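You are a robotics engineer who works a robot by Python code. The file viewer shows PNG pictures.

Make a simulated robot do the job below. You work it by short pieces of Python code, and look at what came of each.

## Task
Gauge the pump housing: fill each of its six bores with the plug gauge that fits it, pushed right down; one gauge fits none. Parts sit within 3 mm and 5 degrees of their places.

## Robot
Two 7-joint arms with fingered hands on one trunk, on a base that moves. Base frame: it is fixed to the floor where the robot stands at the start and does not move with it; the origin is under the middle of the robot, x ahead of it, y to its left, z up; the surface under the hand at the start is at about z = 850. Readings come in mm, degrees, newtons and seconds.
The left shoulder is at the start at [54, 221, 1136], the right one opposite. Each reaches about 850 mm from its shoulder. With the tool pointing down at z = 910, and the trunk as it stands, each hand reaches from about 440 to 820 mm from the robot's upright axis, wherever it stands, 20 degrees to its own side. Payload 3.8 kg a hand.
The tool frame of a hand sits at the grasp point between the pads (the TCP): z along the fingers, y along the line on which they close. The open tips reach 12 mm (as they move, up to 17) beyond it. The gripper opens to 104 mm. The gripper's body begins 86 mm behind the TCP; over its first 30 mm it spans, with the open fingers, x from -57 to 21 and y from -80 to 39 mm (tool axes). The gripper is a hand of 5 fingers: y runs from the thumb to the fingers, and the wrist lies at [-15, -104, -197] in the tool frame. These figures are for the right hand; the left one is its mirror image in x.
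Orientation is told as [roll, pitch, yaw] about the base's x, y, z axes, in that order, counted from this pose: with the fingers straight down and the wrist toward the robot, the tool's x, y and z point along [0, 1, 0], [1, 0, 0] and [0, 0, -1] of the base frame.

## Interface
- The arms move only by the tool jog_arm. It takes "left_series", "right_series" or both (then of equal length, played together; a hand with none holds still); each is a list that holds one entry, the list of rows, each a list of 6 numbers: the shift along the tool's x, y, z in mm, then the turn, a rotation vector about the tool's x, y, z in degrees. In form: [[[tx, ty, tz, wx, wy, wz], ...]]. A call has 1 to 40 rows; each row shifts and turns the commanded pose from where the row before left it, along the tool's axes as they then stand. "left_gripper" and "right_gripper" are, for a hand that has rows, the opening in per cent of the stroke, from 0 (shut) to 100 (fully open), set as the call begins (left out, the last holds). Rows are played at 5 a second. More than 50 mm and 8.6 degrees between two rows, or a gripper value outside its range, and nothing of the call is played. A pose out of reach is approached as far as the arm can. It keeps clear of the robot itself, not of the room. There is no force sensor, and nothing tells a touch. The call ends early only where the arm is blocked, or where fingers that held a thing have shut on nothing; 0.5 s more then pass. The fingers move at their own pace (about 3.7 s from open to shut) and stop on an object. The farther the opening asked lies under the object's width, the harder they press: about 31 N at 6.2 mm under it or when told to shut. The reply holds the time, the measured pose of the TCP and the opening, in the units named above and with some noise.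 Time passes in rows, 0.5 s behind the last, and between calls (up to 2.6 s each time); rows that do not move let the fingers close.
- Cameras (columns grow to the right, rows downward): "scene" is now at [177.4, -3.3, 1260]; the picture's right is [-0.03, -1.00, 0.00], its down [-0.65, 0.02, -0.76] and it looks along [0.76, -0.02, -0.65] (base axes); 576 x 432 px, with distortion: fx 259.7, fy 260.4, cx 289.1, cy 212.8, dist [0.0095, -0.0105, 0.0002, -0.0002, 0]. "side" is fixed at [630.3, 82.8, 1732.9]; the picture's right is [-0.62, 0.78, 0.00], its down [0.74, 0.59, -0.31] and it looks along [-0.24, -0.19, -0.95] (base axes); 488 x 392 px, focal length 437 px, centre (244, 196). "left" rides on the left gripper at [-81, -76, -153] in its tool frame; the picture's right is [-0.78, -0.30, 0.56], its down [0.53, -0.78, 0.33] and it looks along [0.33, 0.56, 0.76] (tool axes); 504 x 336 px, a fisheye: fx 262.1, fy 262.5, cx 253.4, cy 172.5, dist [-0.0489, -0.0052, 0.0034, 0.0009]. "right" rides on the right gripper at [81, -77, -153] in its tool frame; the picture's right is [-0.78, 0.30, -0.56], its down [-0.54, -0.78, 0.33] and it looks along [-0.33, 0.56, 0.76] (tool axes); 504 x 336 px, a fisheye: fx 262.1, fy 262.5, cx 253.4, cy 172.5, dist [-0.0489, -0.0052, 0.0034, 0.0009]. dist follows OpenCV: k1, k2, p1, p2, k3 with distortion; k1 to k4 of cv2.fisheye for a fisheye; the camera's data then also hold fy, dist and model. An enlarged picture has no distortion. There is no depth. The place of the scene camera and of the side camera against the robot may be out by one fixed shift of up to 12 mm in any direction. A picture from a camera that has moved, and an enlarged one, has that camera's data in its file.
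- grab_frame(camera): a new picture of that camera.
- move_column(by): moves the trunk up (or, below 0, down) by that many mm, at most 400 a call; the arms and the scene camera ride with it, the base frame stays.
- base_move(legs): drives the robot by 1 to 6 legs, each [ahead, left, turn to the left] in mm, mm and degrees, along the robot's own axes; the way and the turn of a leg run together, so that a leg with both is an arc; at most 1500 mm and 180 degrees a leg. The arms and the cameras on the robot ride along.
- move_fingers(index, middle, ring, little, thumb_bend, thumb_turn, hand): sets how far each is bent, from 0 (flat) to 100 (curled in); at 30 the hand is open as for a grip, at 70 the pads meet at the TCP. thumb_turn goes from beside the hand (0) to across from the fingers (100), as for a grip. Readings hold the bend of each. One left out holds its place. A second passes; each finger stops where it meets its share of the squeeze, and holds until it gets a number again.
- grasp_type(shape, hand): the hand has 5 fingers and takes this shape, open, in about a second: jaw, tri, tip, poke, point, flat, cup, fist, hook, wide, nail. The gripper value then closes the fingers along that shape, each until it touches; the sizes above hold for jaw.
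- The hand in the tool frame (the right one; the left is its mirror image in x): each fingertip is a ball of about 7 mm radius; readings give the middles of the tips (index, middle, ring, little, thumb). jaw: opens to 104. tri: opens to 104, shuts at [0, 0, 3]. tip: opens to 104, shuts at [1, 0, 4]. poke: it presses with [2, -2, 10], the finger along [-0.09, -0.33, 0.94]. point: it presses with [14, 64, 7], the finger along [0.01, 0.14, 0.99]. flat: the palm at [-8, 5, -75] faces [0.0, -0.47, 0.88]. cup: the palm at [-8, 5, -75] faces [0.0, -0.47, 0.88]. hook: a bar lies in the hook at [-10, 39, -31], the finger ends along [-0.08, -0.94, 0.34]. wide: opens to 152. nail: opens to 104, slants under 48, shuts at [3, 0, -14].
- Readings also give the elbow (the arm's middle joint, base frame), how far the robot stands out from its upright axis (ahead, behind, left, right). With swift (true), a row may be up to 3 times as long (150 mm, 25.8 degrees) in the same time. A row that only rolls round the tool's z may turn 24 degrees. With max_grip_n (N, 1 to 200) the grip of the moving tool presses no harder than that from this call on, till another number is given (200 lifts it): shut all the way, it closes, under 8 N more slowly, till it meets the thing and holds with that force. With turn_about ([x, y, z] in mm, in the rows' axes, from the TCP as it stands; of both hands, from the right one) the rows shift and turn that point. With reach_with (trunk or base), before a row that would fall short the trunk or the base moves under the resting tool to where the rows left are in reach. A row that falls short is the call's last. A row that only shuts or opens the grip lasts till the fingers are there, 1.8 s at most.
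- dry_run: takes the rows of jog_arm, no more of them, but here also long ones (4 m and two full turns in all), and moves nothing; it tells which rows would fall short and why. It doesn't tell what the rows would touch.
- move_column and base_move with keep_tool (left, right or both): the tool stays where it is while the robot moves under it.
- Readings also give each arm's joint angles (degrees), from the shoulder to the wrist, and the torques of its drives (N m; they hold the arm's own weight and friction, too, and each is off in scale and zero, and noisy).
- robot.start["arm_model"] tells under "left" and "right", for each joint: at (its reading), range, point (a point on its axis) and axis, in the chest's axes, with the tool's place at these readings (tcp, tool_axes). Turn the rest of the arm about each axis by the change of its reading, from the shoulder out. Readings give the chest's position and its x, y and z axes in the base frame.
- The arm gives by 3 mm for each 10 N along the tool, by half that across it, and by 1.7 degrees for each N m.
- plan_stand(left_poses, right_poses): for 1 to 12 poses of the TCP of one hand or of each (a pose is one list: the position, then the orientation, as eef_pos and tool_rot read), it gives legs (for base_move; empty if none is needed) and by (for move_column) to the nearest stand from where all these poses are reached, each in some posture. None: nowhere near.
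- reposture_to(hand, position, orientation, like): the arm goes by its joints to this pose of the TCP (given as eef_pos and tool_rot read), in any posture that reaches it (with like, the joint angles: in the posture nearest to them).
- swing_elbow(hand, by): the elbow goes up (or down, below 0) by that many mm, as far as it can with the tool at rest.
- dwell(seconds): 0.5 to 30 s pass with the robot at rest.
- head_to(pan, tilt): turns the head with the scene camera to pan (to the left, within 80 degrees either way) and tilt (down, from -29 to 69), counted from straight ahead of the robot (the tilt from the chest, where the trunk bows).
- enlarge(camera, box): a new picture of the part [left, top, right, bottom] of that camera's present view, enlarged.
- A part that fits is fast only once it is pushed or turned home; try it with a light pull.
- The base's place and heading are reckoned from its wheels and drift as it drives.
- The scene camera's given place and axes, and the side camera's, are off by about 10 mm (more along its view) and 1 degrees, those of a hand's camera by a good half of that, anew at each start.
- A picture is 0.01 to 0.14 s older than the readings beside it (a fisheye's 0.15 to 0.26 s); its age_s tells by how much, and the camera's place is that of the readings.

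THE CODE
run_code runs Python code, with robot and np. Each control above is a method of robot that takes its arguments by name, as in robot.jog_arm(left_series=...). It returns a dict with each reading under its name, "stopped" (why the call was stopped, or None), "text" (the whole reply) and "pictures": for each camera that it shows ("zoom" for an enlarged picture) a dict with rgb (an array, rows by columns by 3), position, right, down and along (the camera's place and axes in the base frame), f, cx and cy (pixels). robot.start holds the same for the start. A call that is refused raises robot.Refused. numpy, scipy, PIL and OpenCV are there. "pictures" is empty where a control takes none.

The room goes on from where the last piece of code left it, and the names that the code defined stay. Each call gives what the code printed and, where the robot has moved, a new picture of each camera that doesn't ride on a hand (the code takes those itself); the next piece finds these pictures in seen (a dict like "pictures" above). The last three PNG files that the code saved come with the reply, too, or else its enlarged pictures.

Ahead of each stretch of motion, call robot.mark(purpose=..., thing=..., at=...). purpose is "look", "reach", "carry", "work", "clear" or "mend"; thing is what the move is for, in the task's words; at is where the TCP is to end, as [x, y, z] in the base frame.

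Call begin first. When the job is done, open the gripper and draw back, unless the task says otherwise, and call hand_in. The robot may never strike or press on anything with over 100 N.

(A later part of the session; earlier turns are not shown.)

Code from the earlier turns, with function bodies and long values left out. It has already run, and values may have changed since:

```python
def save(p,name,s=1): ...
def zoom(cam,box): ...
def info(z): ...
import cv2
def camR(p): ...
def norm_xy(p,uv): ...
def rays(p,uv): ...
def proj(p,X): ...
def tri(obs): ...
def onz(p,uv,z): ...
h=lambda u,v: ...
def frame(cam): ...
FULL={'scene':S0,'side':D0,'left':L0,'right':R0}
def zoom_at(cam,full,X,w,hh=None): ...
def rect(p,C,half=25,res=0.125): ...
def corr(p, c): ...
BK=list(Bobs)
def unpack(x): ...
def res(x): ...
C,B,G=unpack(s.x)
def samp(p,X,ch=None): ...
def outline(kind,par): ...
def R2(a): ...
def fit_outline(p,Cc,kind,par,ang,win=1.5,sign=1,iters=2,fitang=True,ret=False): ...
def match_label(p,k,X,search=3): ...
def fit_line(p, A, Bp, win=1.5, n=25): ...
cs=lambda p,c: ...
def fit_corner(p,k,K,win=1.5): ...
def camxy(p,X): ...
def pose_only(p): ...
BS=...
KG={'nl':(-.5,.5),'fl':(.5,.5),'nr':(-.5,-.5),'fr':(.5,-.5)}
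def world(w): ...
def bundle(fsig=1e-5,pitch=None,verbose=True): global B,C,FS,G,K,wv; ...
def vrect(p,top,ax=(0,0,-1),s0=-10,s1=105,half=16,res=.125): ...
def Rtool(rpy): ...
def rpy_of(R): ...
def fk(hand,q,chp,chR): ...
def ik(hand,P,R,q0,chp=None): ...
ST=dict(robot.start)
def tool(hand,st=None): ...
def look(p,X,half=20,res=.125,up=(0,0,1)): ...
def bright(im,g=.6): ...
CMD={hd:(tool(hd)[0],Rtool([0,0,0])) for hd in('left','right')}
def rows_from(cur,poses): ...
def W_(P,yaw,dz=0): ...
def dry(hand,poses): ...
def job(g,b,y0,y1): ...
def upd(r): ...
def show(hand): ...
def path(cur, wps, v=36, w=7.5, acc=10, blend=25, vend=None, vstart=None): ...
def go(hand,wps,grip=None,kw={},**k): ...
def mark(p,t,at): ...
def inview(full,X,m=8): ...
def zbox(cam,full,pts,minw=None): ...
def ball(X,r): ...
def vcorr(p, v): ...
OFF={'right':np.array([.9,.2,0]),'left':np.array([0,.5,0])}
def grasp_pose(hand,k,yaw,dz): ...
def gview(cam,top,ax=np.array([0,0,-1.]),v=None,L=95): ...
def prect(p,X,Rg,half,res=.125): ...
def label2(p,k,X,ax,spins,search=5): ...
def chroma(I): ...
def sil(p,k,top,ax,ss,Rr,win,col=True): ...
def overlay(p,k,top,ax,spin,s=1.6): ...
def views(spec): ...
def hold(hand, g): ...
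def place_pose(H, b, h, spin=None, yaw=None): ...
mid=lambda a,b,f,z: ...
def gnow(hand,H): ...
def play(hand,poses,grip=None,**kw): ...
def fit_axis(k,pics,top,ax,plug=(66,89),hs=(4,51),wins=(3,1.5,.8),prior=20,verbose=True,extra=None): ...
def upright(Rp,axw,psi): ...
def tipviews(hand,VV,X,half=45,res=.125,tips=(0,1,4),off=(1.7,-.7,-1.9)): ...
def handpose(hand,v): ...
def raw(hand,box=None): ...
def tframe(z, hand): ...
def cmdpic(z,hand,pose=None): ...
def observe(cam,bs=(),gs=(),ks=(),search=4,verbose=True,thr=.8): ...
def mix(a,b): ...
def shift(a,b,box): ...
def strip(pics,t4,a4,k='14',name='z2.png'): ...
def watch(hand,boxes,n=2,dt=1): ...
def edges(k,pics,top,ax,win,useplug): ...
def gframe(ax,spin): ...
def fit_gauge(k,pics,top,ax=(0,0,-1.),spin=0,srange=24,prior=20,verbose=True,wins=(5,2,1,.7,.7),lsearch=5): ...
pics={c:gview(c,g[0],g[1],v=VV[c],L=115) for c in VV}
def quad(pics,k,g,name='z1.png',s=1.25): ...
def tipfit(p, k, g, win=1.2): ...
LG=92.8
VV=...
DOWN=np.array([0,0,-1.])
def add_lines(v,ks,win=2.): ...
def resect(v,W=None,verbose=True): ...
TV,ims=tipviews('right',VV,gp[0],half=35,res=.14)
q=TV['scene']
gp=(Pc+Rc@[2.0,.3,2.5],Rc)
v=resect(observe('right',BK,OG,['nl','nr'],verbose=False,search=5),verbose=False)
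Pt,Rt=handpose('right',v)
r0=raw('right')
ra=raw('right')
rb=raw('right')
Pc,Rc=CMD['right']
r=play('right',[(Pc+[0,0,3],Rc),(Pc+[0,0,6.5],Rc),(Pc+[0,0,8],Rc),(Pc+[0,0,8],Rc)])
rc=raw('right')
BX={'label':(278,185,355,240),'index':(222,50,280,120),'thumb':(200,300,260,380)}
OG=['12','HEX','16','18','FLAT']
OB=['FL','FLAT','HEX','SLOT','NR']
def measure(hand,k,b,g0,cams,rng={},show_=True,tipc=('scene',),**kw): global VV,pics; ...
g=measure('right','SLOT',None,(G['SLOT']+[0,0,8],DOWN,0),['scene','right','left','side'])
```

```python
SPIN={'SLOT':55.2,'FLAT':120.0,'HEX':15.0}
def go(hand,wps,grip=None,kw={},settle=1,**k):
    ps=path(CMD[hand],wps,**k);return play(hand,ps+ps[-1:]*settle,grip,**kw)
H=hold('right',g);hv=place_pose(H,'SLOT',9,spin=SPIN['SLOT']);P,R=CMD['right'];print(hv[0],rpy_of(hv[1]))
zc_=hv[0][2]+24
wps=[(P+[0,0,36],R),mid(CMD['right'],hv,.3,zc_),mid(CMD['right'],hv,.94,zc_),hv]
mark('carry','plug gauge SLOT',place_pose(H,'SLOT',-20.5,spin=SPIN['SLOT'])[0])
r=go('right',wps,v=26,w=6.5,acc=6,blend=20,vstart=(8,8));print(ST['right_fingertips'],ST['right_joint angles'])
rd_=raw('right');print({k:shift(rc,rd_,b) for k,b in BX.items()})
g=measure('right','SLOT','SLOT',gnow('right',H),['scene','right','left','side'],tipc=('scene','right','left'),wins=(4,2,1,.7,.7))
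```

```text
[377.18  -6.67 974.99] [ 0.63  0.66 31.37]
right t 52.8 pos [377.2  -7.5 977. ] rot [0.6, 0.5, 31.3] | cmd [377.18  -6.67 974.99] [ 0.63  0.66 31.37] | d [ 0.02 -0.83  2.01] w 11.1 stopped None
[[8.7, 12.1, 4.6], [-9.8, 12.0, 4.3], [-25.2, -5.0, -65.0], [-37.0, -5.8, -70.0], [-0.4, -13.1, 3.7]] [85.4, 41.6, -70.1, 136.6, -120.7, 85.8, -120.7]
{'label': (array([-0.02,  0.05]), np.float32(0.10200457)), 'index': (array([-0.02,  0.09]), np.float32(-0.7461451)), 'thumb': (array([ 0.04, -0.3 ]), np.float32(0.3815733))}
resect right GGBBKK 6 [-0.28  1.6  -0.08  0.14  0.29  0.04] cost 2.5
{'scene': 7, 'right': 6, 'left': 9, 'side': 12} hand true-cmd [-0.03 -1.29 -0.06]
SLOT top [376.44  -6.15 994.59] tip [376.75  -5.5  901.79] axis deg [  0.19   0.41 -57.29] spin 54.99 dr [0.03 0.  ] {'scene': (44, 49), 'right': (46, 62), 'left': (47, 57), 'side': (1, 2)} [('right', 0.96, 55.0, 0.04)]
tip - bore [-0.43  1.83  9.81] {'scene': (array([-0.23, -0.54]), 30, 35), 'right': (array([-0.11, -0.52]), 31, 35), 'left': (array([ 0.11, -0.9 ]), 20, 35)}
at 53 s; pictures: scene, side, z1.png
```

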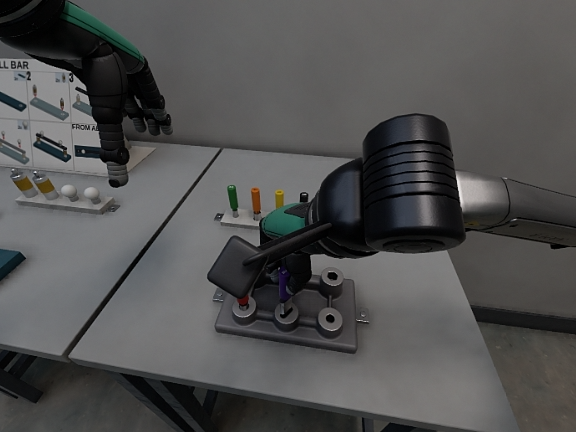

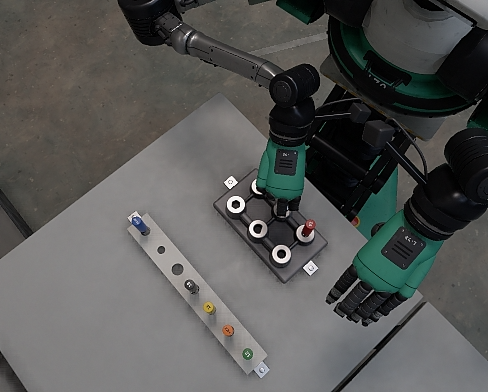

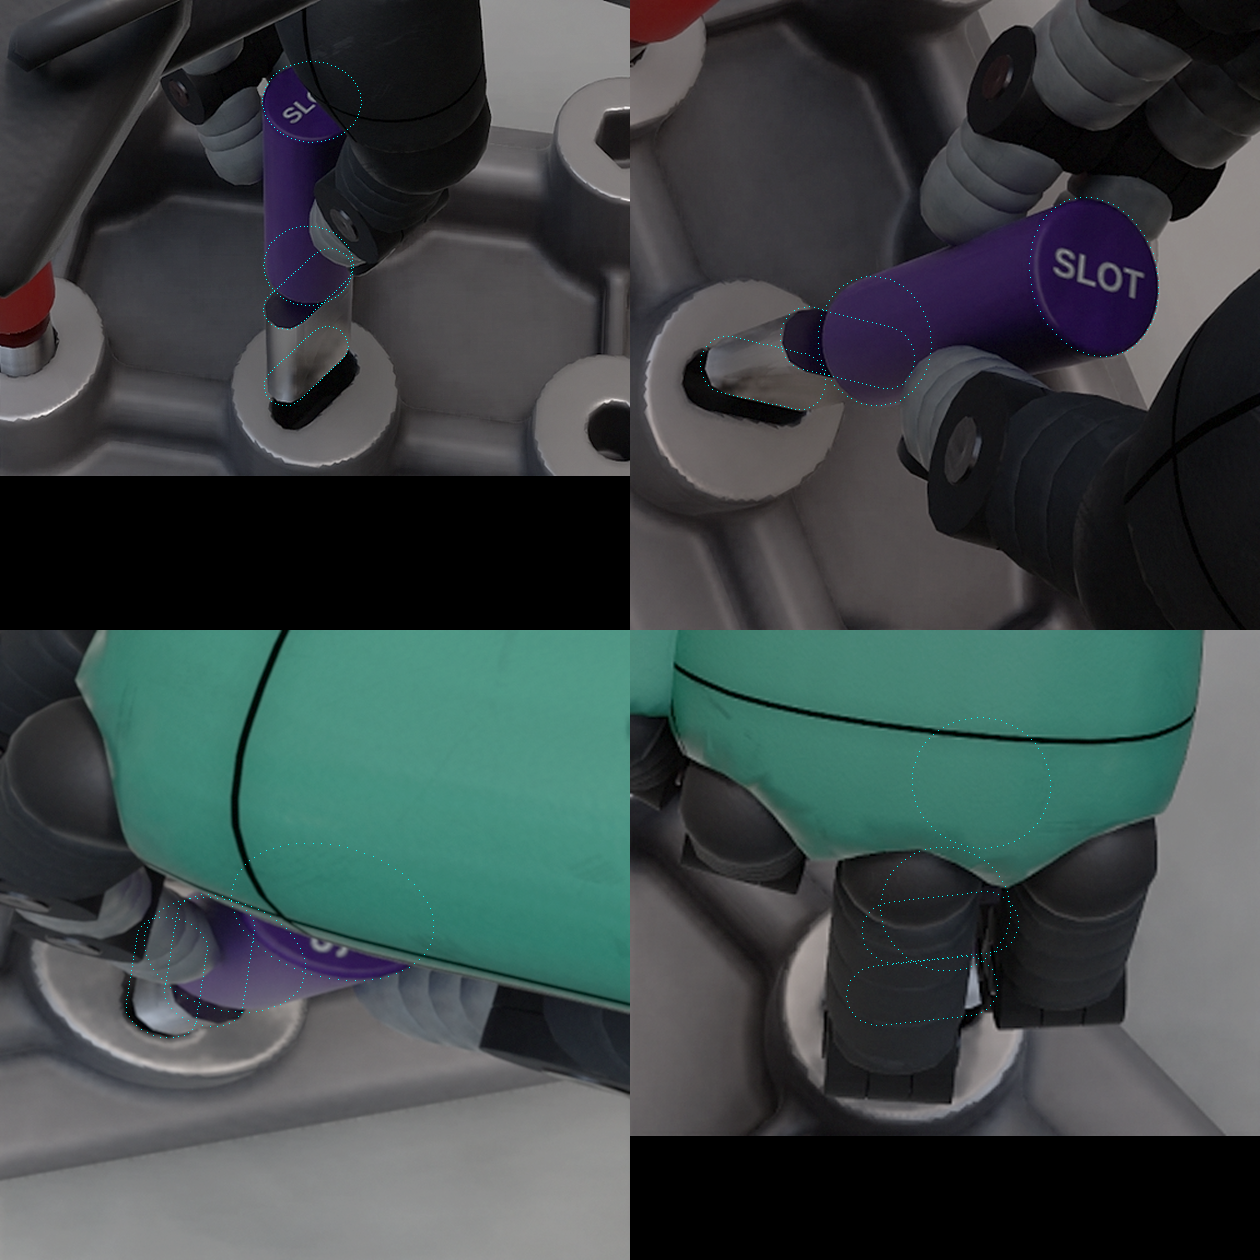

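```python
def withtip(k,g,cams):
    f=[tipfit(pics[c],k,g) for c in cams];f=[x[0] for x in f if x[1]>.6*x[2]]
    if not f: return g
    a=g[1]*91.2+np.r_[np.mean(f,0),0];return g[0],a/np.linalg.norm(a),g[2]
g=withtip('SLOT',g,['scene','right']);H=hold('right',g)
r=go('right',[place_pose(H,'SLOT',1.2,spin=SPIN['SLOT'])],v=5,acc=3)
g=measure('right','SLOT','SLOT',gnow('right',H),['scene','right','left'],tipc=('scene','right'),show_=False)
g=withtip('SLOT',g,['scene','right']);print(g[0]+LG*g[1]-B['SLOT'],np.degrees(g[1]))
def mouth(b,k,cams,name='z1.png'):
    ims=[]
    for c in cams:
        p=vcorr(zbox(c,vcorr(FULL[c],VV[c]),ball(B[b],22)),VV[c]);im=bright(rect(p,B[b],20,.0667),.7).copy();n=im.shape[0]
        P_,N=outline(*BS[b][:2]);P_=P_@R2(BS[b][2]).T
        for q in P_[::2]: cv2.circle(im,(int(round((n-1)/2-q[1]/.0667)),int(round((n-1)/2-q[0]/.0667))),1,(0,255,255))
        ims.append(im)
    save(np.hstack(ims),name)
mouth('SLOT','SLOT',['scene','right'])
```

```text
right t 53.8 pos [377.2  -7.9 968.2] rot [0.8, 0.6, 31.9] | cmd [377.89  -7.87 966.39] [ 0.61  0.76 31.58] | d [-0.69 -0.03  1.81] w 11.4 stopped None
resect right GGBBK 6 [ 0.21  1.77 -2.16  0.31  0.12 -0.11] cost 4.0
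{'scene': 7, 'right': 5, 'left': 9} hand true-cmd [-1.09 -1.04  1.61]
SLOT top [376.93  -6.9  987.78] tip [374.2   -6.76 895.02] axis deg [ -1.68   0.09 -57.27] spin 55.37 dr [0.12 0.  ] {'scene': (45, 48), 'right': (41, 57), 'left': (34, 49)} [('right', 0.97, 55.4, 0.02)]
tip - bore [-2.97  0.57  3.04] {'scene': (array([ 0.02, -0.3 ]), 30, 35), 'right': (array([ 0.18, -0.28]), 31, 34)}
[-2.87  0.27  3.03] [ -1.62  -0.1  -57.27]
at 54 s; pictures: scene, side, z1.png
```

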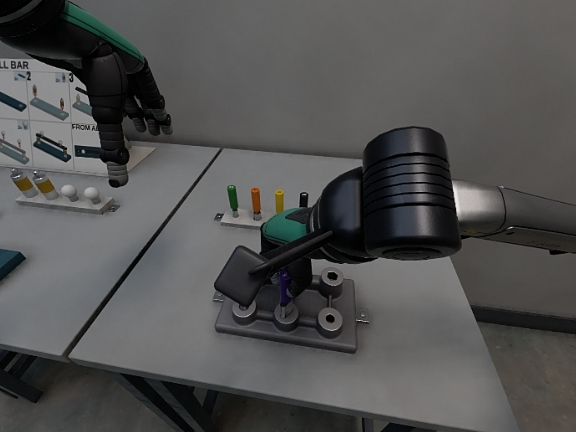

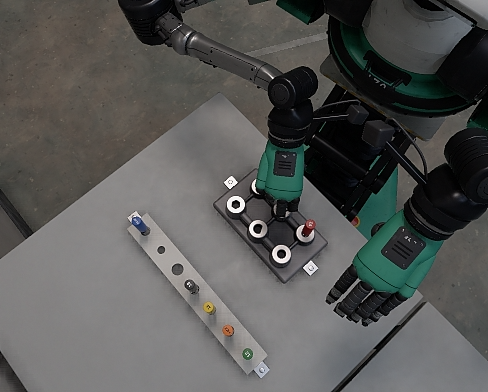

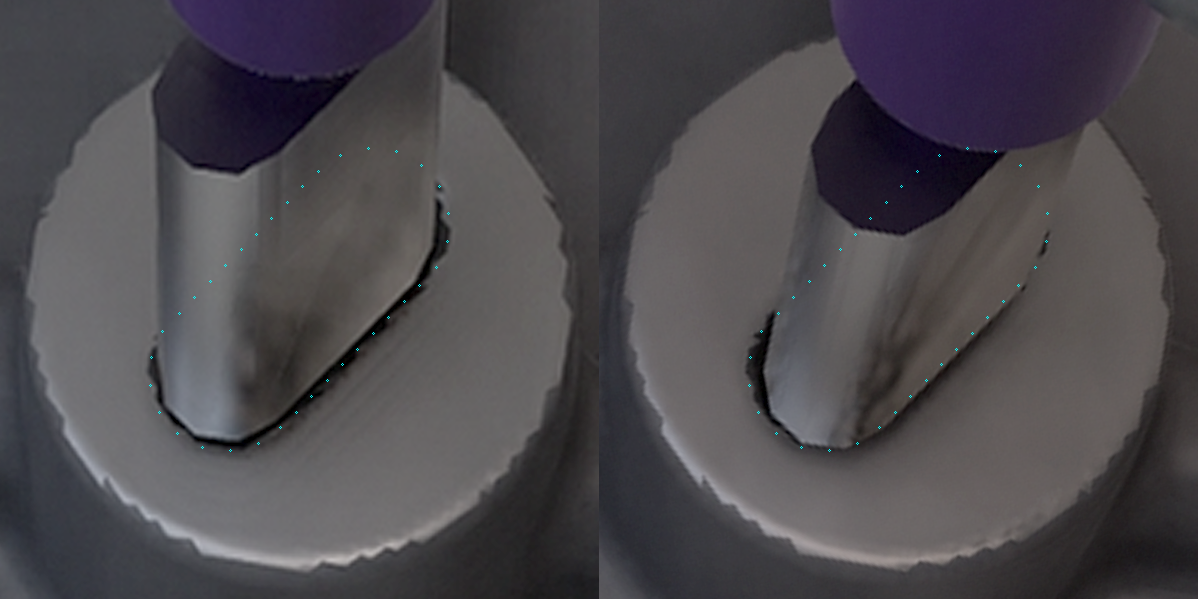

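```python
re_=raw('right');BX['plug']=(50,225,150,310);print({k:shift(rd_,re_,b) for k,b in BX.items()})
save(np.hstack([bright(re_['rgb'],.7),mix(rd_,re_)]),'z2.png',1.2)
print(tipfit(pics['left'],'SLOT',g))
save(overlay(pics['left'],'SLOT',*g,s=2),'z1.png')
```

```text
{'label': (array([ 0.4 , -0.65]), np.float32(0.77171195)), 'index': (array([ 0.02, -0.18]), np.float32(-0.13371545)), 'thumb': (array([ 0.1 , -0.08]), np.float32(-0.20668559)), 'plug': (array([-0.39,  0.31]), np.float32(1.3857509))}
(array([ 0.31, -0.22]), 19, 34)
at 54 s; pictures: z2.png, z1.png
```

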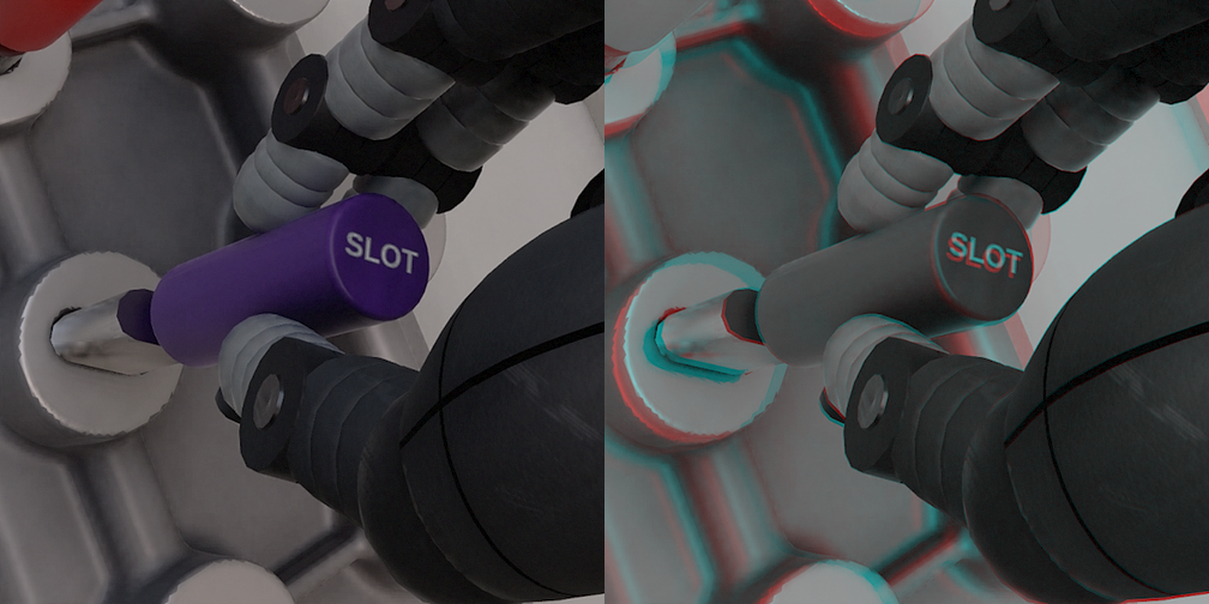

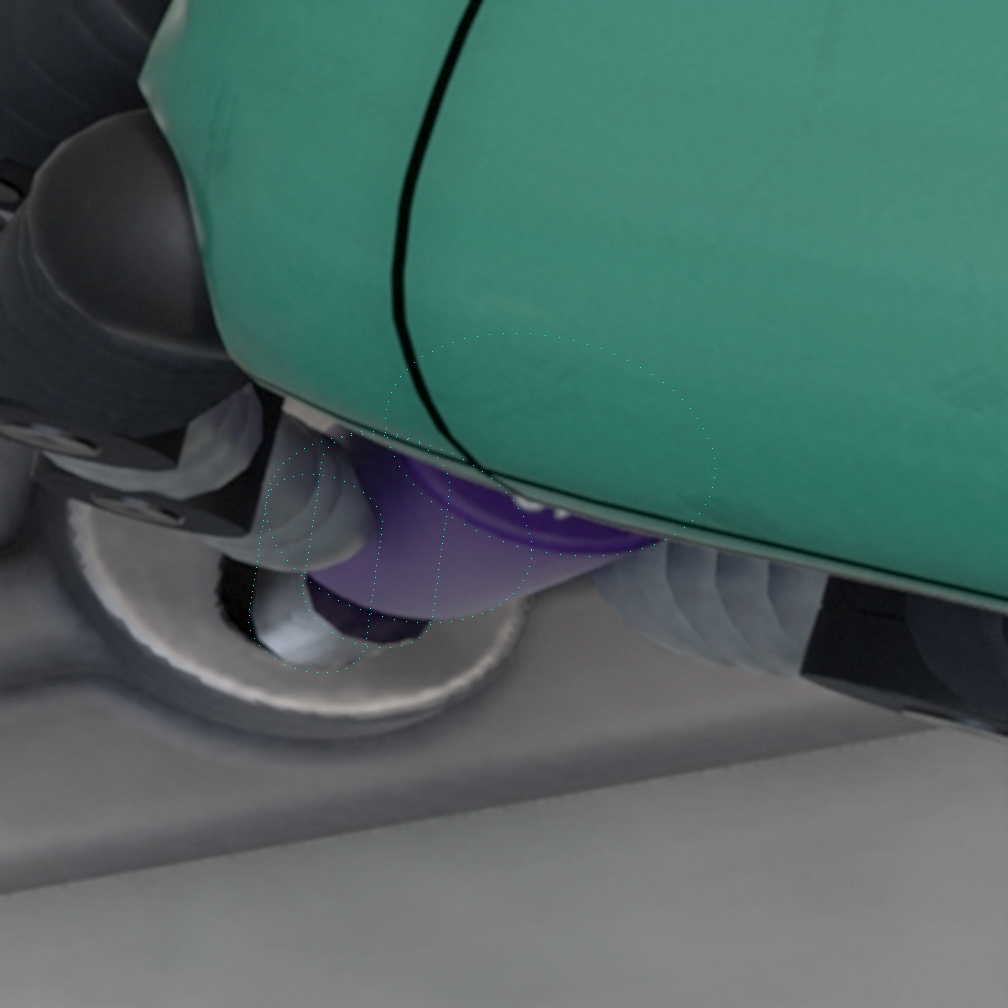

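```python
a=g[1]*91.2+[.25,0,0];g=(g[0]-[0,0,.4],a/np.linalg.norm(a),g[2]);H=hold('right',g)
r=play('right',[place_pose(H,'SLOT',1.5,spin=SPIN['SLOT'])]*2)
g=measure('right','SLOT','SLOT',gnow('right',H),['scene','right','left'],tipc=('scene','right','left'),show_=False)
g=withtip('SLOT',g,['scene','right']);e=g[0]+LG*g[1]-B['SLOT'];print(e,np.degrees(g[1]))
mouth('SLOT','SLOT',['scene','right'])
def enter(hand,k,b,g,depth=5):
    e=g[0]+LG*g[1]-B[b];Pc,Rc=CMD[hand];P0=Pc-np.r_[e[:2],0]
    mark('work','plug gauge '+k,P0-[0,0,e[2]+20.5])
    zs=[max(0,e[2]-1.0),e[2]+1,e[2]+depth*.6,e[2]+depth,e[2]+depth]
    ra=raw(hand);r=play(hand,[(P0-[0,0,z],Rc) for z in zs]);rb=raw(hand)
    print('in-hand change',shift(ra,rb,BX['label']),ST[hand+'_joint torques'])
    return g[0]-np.r_[e[:2],zs[-1]],g[1],g[2]
if np.linalg.norm(e[:2])<1.0:
    g=enter('right','SLOT','SLOT',g)
    g=measure('right','SLOT','SLOT',g,['scene','right','left'],tipc=(),show_=False);mouth('SLOT','SLOT',['scene','right'],'z2.png')
```

```text
right t 54.3 pos [378.6  -9.6 966.6] rot [-0.1, -0.6, 31.3] | cmd [378.67  -8.26 965.32] [-0.07 -0.53 31.41] | d [-0.07 -1.34  1.28] w 11.4 stopped None
resect right BBK 6 [ 2.47  0.9  -1.45 -0.09 -0.72 -0.24] cost 7.1
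{'scene': 7, 'right': 3, 'left': 9} hand true-cmd [-1.22 -1.22  0.97]
SLOT top [377.69  -7.6  985.76] tip [375.28  -7.35 893.  ] axis deg [ -1.49   0.16 -57.28] spin 55.47 dr [0.13 0.  ] {'scene': (3, 47), 'right': (41, 57), 'left': (41, 54)} [('right', 0.97, 55.5, 0.01)]
tip - bore [-1.9  -0.02  1.01] {'scene': (array([-0.19,  0.69]), 26, 35), 'right': (array([ 0.4 , -0.28]), 30, 34), 'left': (array([ 0.34, -0.49]), 18, 35)}
[-1.79  0.19  1.01] [ -1.42   0.28 -57.28]
at 54 s; pictures: scene, side, z1.png
```

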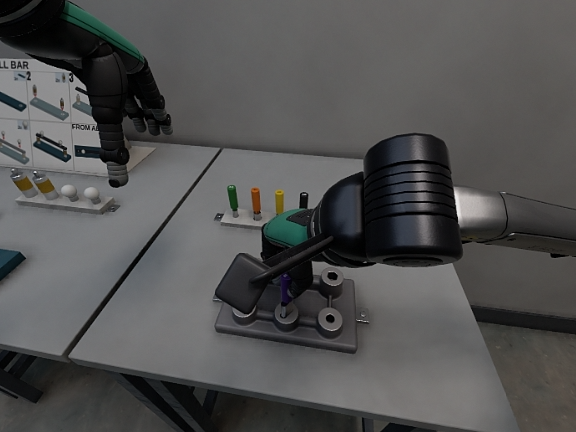

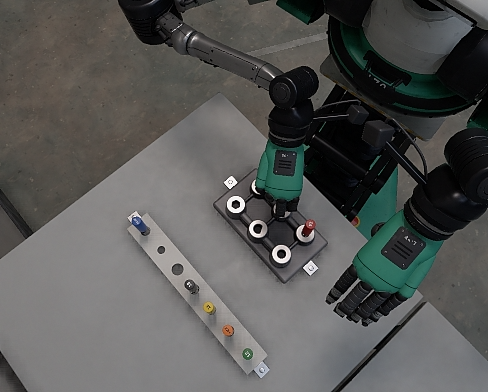

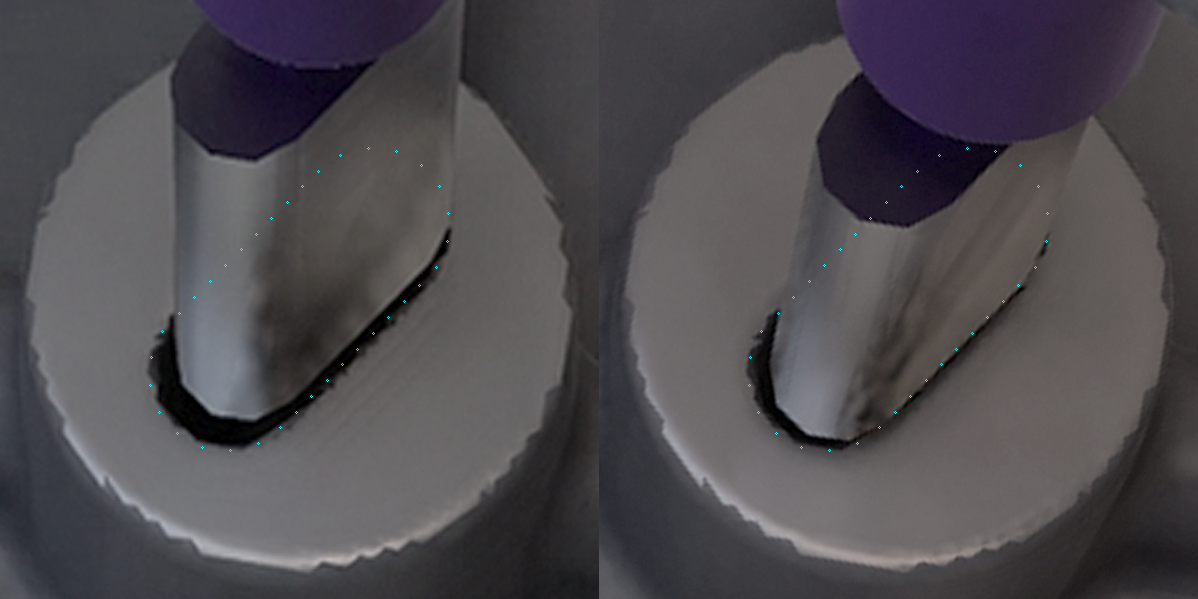

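```python
def settle(hand,t=.5): upd(robot.dwell(seconds=t));show(hand)
settle('right')
g=measure('right','SLOT','SLOT',gnow('right',H),['scene','right','left'],tipc=('scene','right','left'),show_=False)
g=withtip('SLOT',g,['scene','right']);e=g[0]+LG*g[1]-B['SLOT'];print(e,np.degrees(g[1]))
mouth('SLOT','SLOT',['scene','right'])
```

```text
right t 54.8 pos [378.7  -9.4 966.8] rot [-0.1, -0.6, 31.3] | cmd [378.67  -8.26 965.32] [-0.07 -0.53 31.41] | d [ 0.03 -1.14  1.48] w 11.4 stopped None
resect right GGBBK 6 [ 0.08  1.36 -1.47  0.02  0.28  0.09] cost 4.1
{'scene': 7, 'right': 5, 'left': 9} hand true-cmd [-0.85 -1.58  1.17]
SLOT top [377.54  -7.75 986.23] tip [376.95  -7.58 893.43] axis deg [ -0.36   0.11 -57.29] spin 54.88 dr [0.03 0.  ] {'scene': (36, 45), 'right': (44, 60), 'left': (37, 51)} [('right', 0.96, 54.9, 0.03)]
tip - bore [-0.22 -0.25  1.45] {'scene': (array([ 0.1, -0.5]), 31, 35), 'right': (array([ 0.15, -0.39]), 33, 35), 'left': (array([ 0.29, -0.61]), 23, 35)}
[-0.09 -0.7   1.45] [ -0.28  -0.17 -57.29]
at 55 s; pictures: scene, side, z1.png
```

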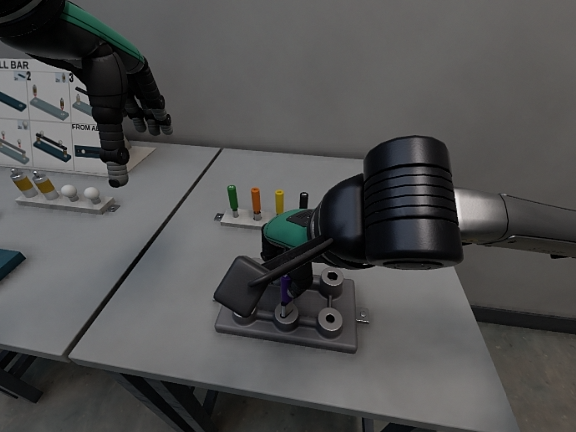

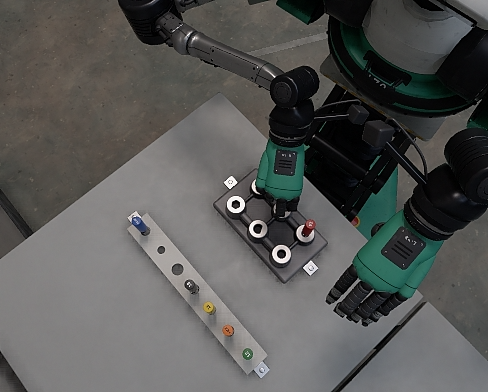

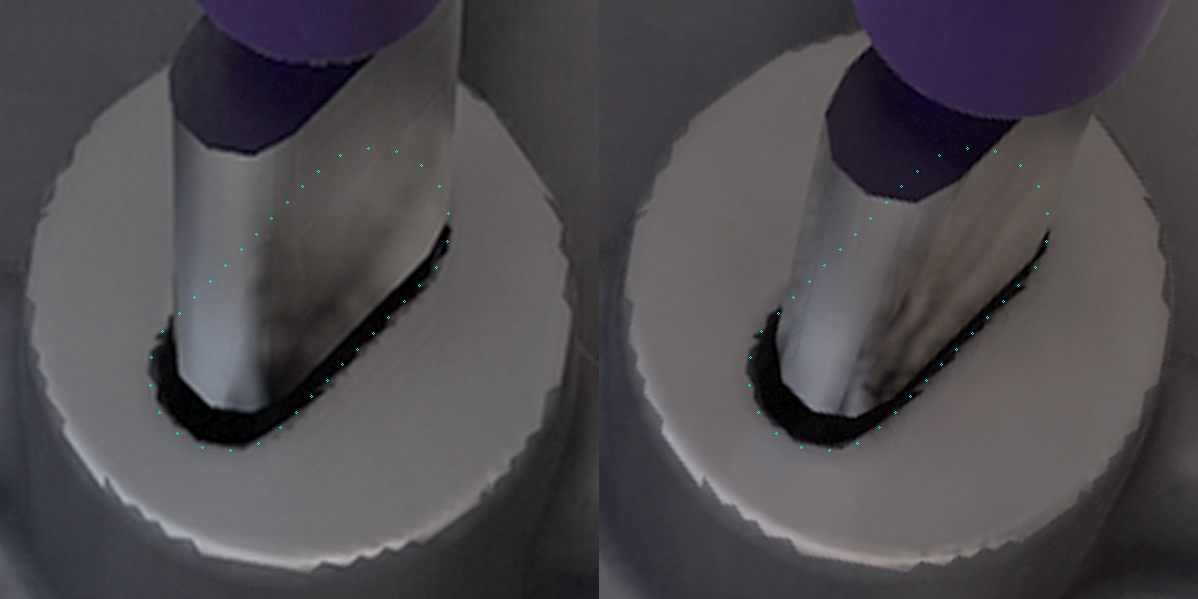

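```python
g=enter('right','SLOT','SLOT',(g[0]+[0,-.1,0],g[1],g[2]))
g=measure('right','SLOT','SLOT',g,['scene','right','left'],tipc=(),show_=False);mouth('SLOT','SLOT',['scene','right'],'z1.png')
```

```text
right t 56.0 pos [377.3  -8.3 959. ] rot [-0.1, -0.6, 31.3] | cmd [378.76  -7.46 958.87] [-0.07 -0.53 31.41] | d [-1.46 -0.84  0.13] w 11.5 stopped None
in-hand change (array([-0.05, -0.13]), np.float32(-0.1346214)) [7.53, 1.12, 8.59, 1.14, -0.52, -0.41, -0.02]
resect right GGBBK 6 [-0.06  0.94 -1.98  0.05  0.25  0.07] cost 3.6
{'scene': 8, 'right': 5, 'left': 9} hand true-cmd [-1.11 -1.04  1.59]
SLOT top [377.62  -6.41 979.98] tip [376.62  -6.78 887.18] axis deg [ -0.62  -0.23 -57.29] spin 54.75 dr [0.14 0.  ] {'scene': (38, 39), 'right': (40, 60), 'left': (26, 44)} [('right', 0.96, 54.8, 0.03)]
tip - bore [-0.56  0.54 -4.8 ] {}
at 56 s; pictures: scene, side, z1.png
```

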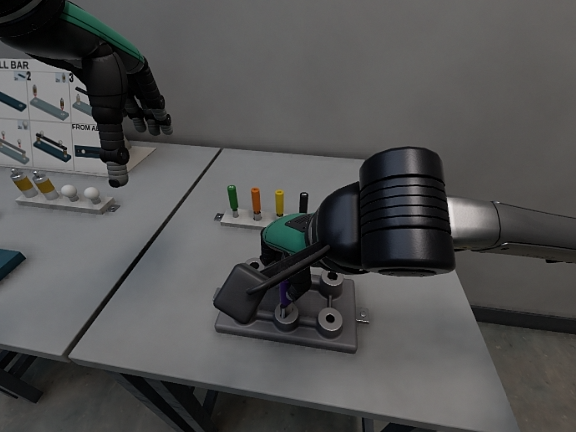

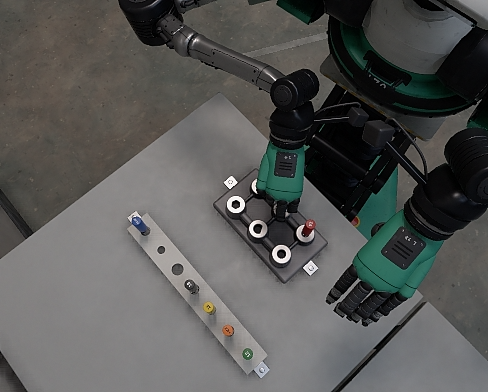

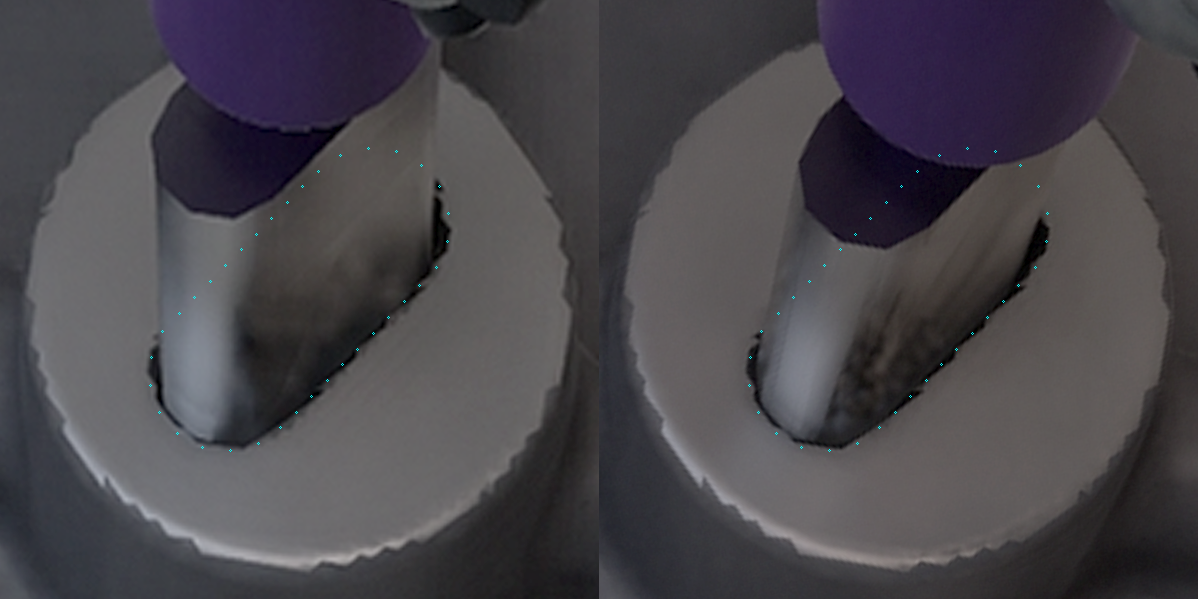

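```python
def push(hand,k,b,g,over=3):
    Pc,Rc=CMD[hand];d=(g[0]+LG*g[1]-B[b])[2]+20.4+over;lat=-.7*(g[0]+22*g[1]-B[b])[:2]
    end=Pc+np.r_[lat,-d];mark('work','plug gauge '+k,end);ra=raw(hand);t0=np.array(ST[hand+'_joint torques'])
    go(hand,[(Pc+np.r_[lat,-5],Rc),(end,Rc)],v=4,acc=3,blend=2,vend=(2,5),settle=0);settle(hand);rb=raw(hand)
    try: print('in-hand change',shift(ra,rb,BX['label']))
    except Exception: print('label moved much')
    print('torque change',np.array(ST[hand+'_joint torques'])-t0,ST[hand+'_fingertips'])
    return B[b]+[0,0,LG-20.4],DOWN,g[2]
g=push('right','SLOT','SLOT',g)
g=measure('right','SLOT','SLOT',g,['scene','right','left'],tipc=())
```

```text
right t 57.8 pos [378.   -9.5 944.1] rot [-0.1, -0.8, 31.3] | cmd [378.61  -8.04 940.27] [-0.07 -0.53 31.41] | d [-0.61 -1.46  3.83] w 12.0 stopped None
right t 58.3 pos [378.   -9.5 944. ] rot [-0.1, -0.8, 31.3] | cmd [378.61  -8.04 940.27] [-0.07 -0.53 31.41] | d [-0.61 -1.46  3.73] w 12.0 stopped None
in-hand change (array([ 0.59, -0.15]), np.float32(0.27505183))
torque change [-0.64 -0.33 -2.29 -0.3   0.43  0.28 -0.05] [[8.9, 13.2, 4.8], [-8.9, 12.0, 3.9], [-25.3, -4.3, -65.3], [-37.0, -5.8, -70.0], [1.0, -12.9, 1.3]]
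resect right BB 6 [ 1.81  0.21 -2.72  0.13  0.22  0.17] cost 3.8
{'scene': 7, 'right': 2, 'left': 9} hand true-cmd [-0.08 -1.07  3.39]
SLOT top [377.85  -6.87 964.96] tip [377.43  -7.15 872.17] axis deg [ -0.25  -0.17 -57.29] spin 54.60 dr [0.03 0.  ] {'scene': (12, 16), 'right': (44, 61), 'left': (30, 32)} [('right', 0.97, 54.6, 0.03)]
tip - bore [  0.26   0.17 -19.82] {}
at 58 s; pictures: scene, side, z1.png
```

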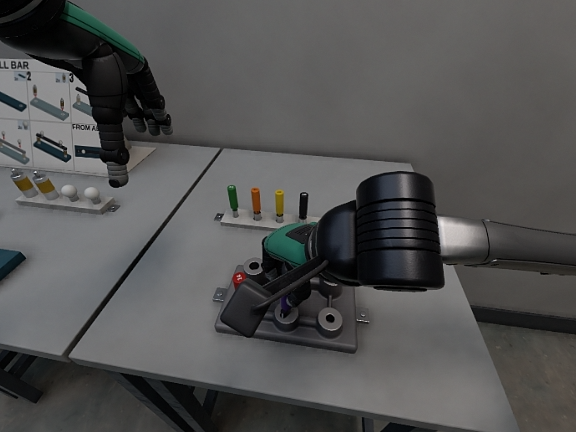

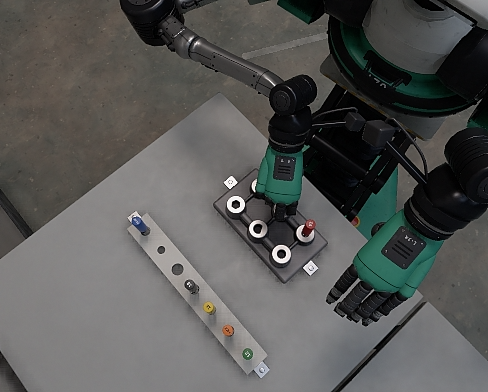

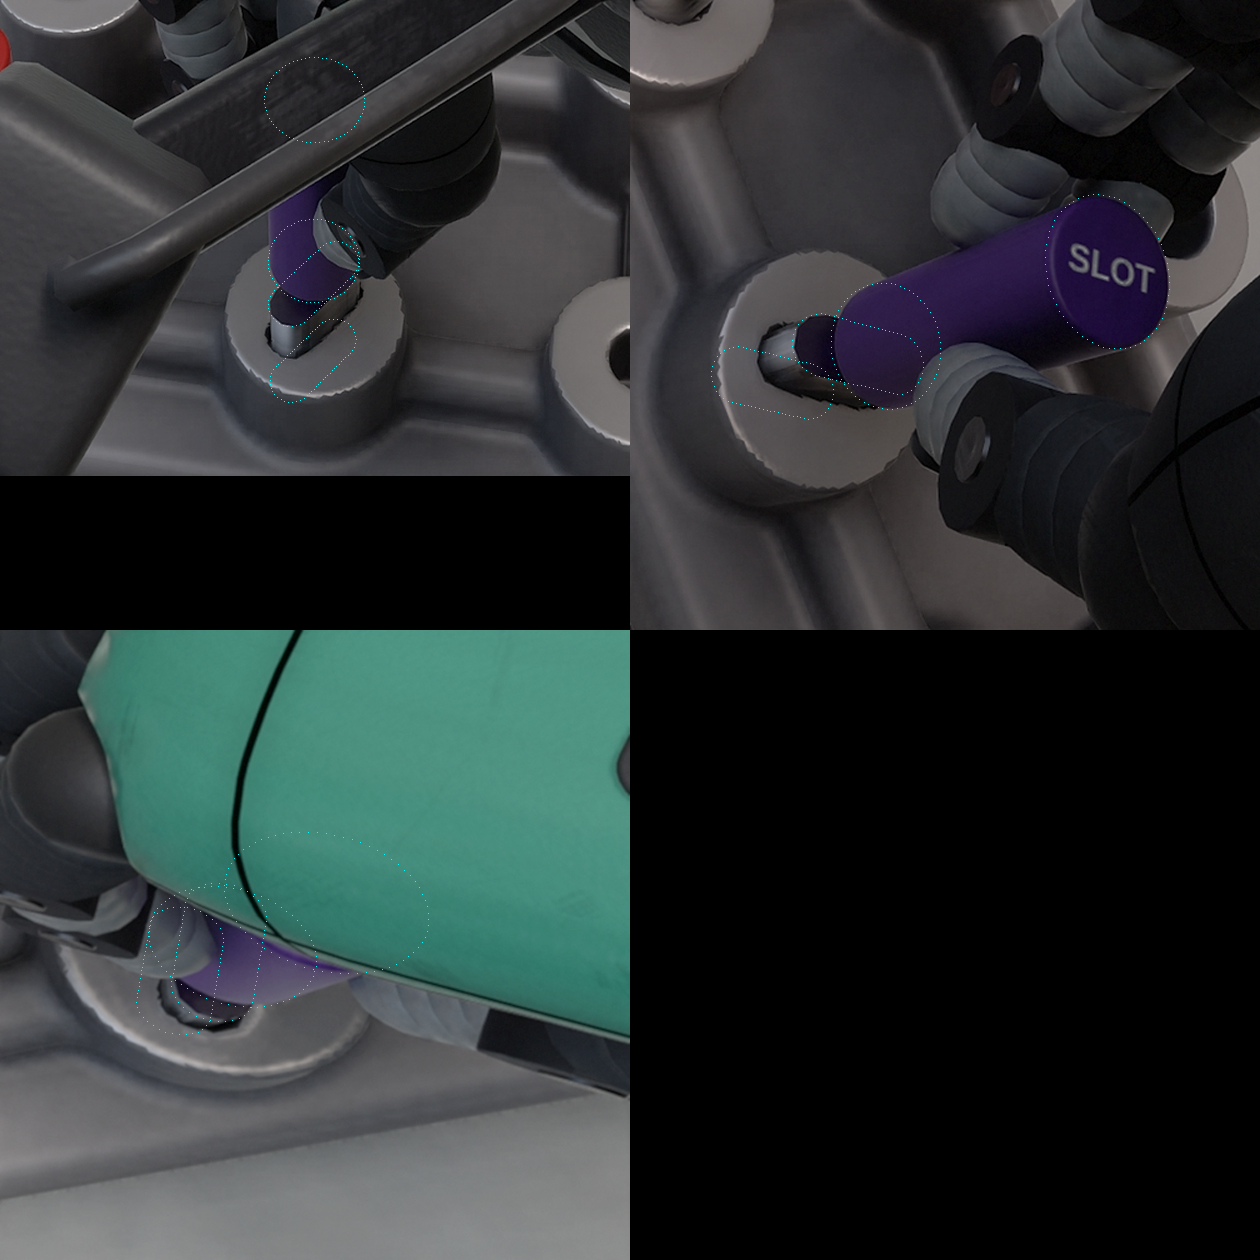

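```python
OB=['FL','FLAT','HEX','NR'];OFF['right']=np.array([1.8,.5,0])
def to_next(hand,k,yaw,bias,prev,zt=None):
    P,R=CMD[hand];gp=grasp_pose(hand,k,yaw,-19);gp=(gp[0]-bias,gp[1])
    zt=zt or P[2]+55
    wps=[(np.r_[P[:2],zt],R),(gp[0]+[0,0,56],gp[1]),gp]
    ps=path(CMD[hand],wps,v=34,w=8,acc=8,blend=14,vend=(12,30));t=dry(hand,ps);print(len(ps),t.split('\n')[0]);assert t.startswith('every')
    mark('clear','plug gauge '+prev,wps[0][0]);play(hand,[CMD[hand]],grip=31)
    mark('reach','plug gauge '+k,gp[0]);play(hand,ps);settle(hand);print(ST[hand+'_joint angles'],ST[hand+'_fingertips'])
def locate(hand,k):
    v=resect(observe(hand,OB,OG,list(KG),verbose=False,search=5),verbose=False);resect(add_lines(v,OG));Pt,Rt=handpose(hand,v)
    gi=Rt.T@(G[k]-Pt);print('true-cmd',Pt-CMD[hand][0],rpy_of(Rt),'gauge in tool',gi,[o[0][1] for o in v['obs']]);return v,gi
to_next('right','FLAT',-68,np.array([-1.8,-1.3,0]),'SLOT')
v,gi=locate('right','FLAT');r0=raw('right');save(bright(r0['rgb'],.7),'z1.png',1.5)
```

```text
21 every row is in reach
right t 60.0 pos [378.2  -8.8 940. ] rot [-0.1, -0.8, 31.3] | cmd [378.61  -8.04 940.27] [-0.07 -0.53 31.41] | d [-0.41 -0.76 -0.27] w 32.1 stopped None
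right t 64.7 pos [ 580.6 -199.1  925.5] rot [0.0, -0.1, -67.9] | cmd [ 581.4  -198.44  925.45] [  0.   0. -68.] | d [-0.8  -0.66  0.05] w 32.3 stopped None
right t 65.2 pos [ 580.6 -198.9  925.7] rot [0.0, -0.1, -67.9] | cmd [ 581.4  -198.44  925.45] [  0.   0. -68.] | d [-0.8  -0.46  0.25] w 32.3 stopped None
[108.0, 32.6, -103.9, 88.2, -113.4, 101.2, -58.7] [[8.9, 23.3, 4.2], [-8.8, 22.5, 4.8], [-25.1, -7.4, -56.6], [-35.2, -8.3, -61.9], [0.1, -24.0, 4.2]]
resect right GK 3 [ 0.6   0.81 -0.54  0.02  0.46 -0.06] cost 2.1
true-cmd [-1.79 -0.46  1.31] [ -0.38  -0.24 -68.09] gauge in tool [  1.37   1.34 -17.7 ] ['FLAT', 'fr']
at 65 s; pictures: scene, side, z1.png
```

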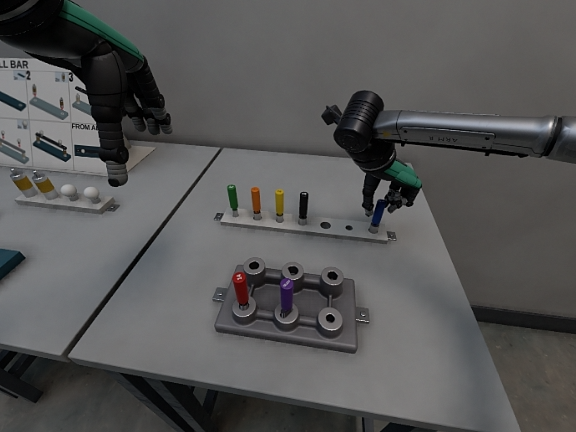

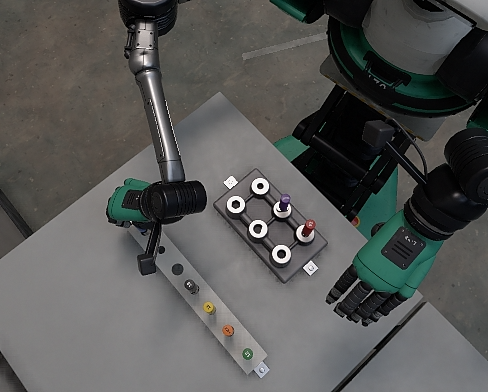

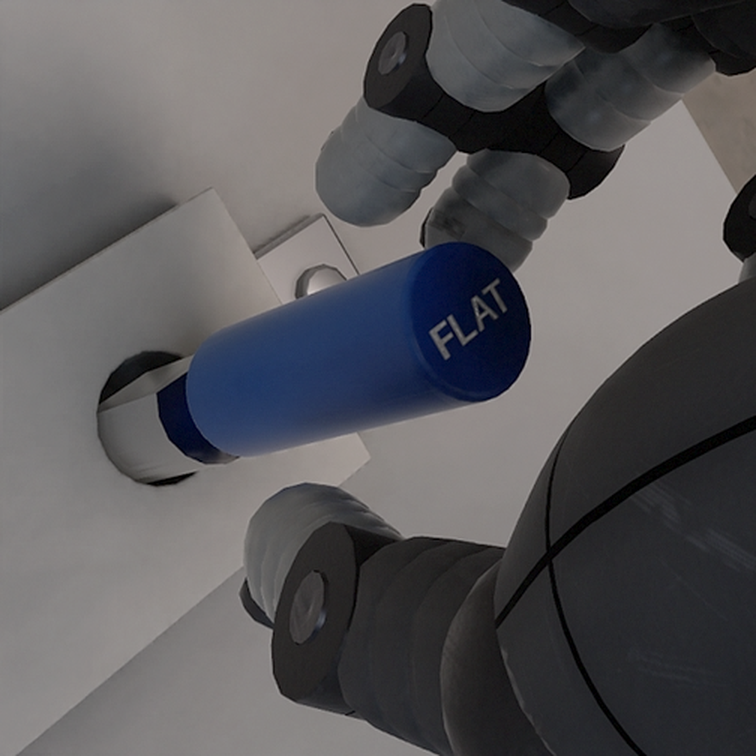

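```python
def close_on(hand,k,d,cams):
    Pc,Rc=CMD[hand];gp=(Pc+Rc@d,Rc);mark('reach','plug gauge '+k,gp[0])
    play(hand,[gp],grip=0,max_grip_n=6);settle(hand,1.0);print(ST[hand+'_fingertips'],ST[hand+'_bend'])
    OG.remove(k);return measure(hand,k,None,(G[k],DOWN,0),cams,srange=12)
g=close_on('right','FLAT',[0,.4,.8],['scene','right','left'])
```

```text
right t 66.9 pos [ 581.4 -200.7  925.5] rot [0.0, 0.0, -67.9] | cmd [ 581.55 -198.81  924.65] [  0.   0. -68.] | d [-0.15 -1.89  0.85] w 11.3 stopped None
right t 67.9 pos [ 581.4 -200.6  925.7] rot [0.0, 0.0, -67.9] | cmd [ 581.55 -198.81  924.65] [  0.   0. -68.] | d [-0.15 -1.79  1.05] w 9.9 stopped None
[[9.5, 10.8, 3.9], [-8.3, 11.9, 3.5], [-25.4, -6.6, -63.0], [-36.3, -6.5, -68.0], [0.5, -14.8, 2.9]] [67.0, 66.0, 100.0, 100.0, 65.0, 100.0]
no features right
no features right
{'scene': 9, 'right': 0, 'left': 8} hand true-cmd [ 0. -0.  0.]
FLAT top [ 581.46 -199.33  943.69] tip [ 581.96 -201.01  850.91] axis deg [  0.31  -1.04 -57.29] spin 0.03 dr [0.29 0.  ] {'scene': (39, 59), 'right': (54, 70), 'left': (42, 49)} [('scene', 0.91, -0.4, 0.02), ('right', 0.92, 0.4, 1.92)]
at 68 s; pictures: scene, side, z1.png
```

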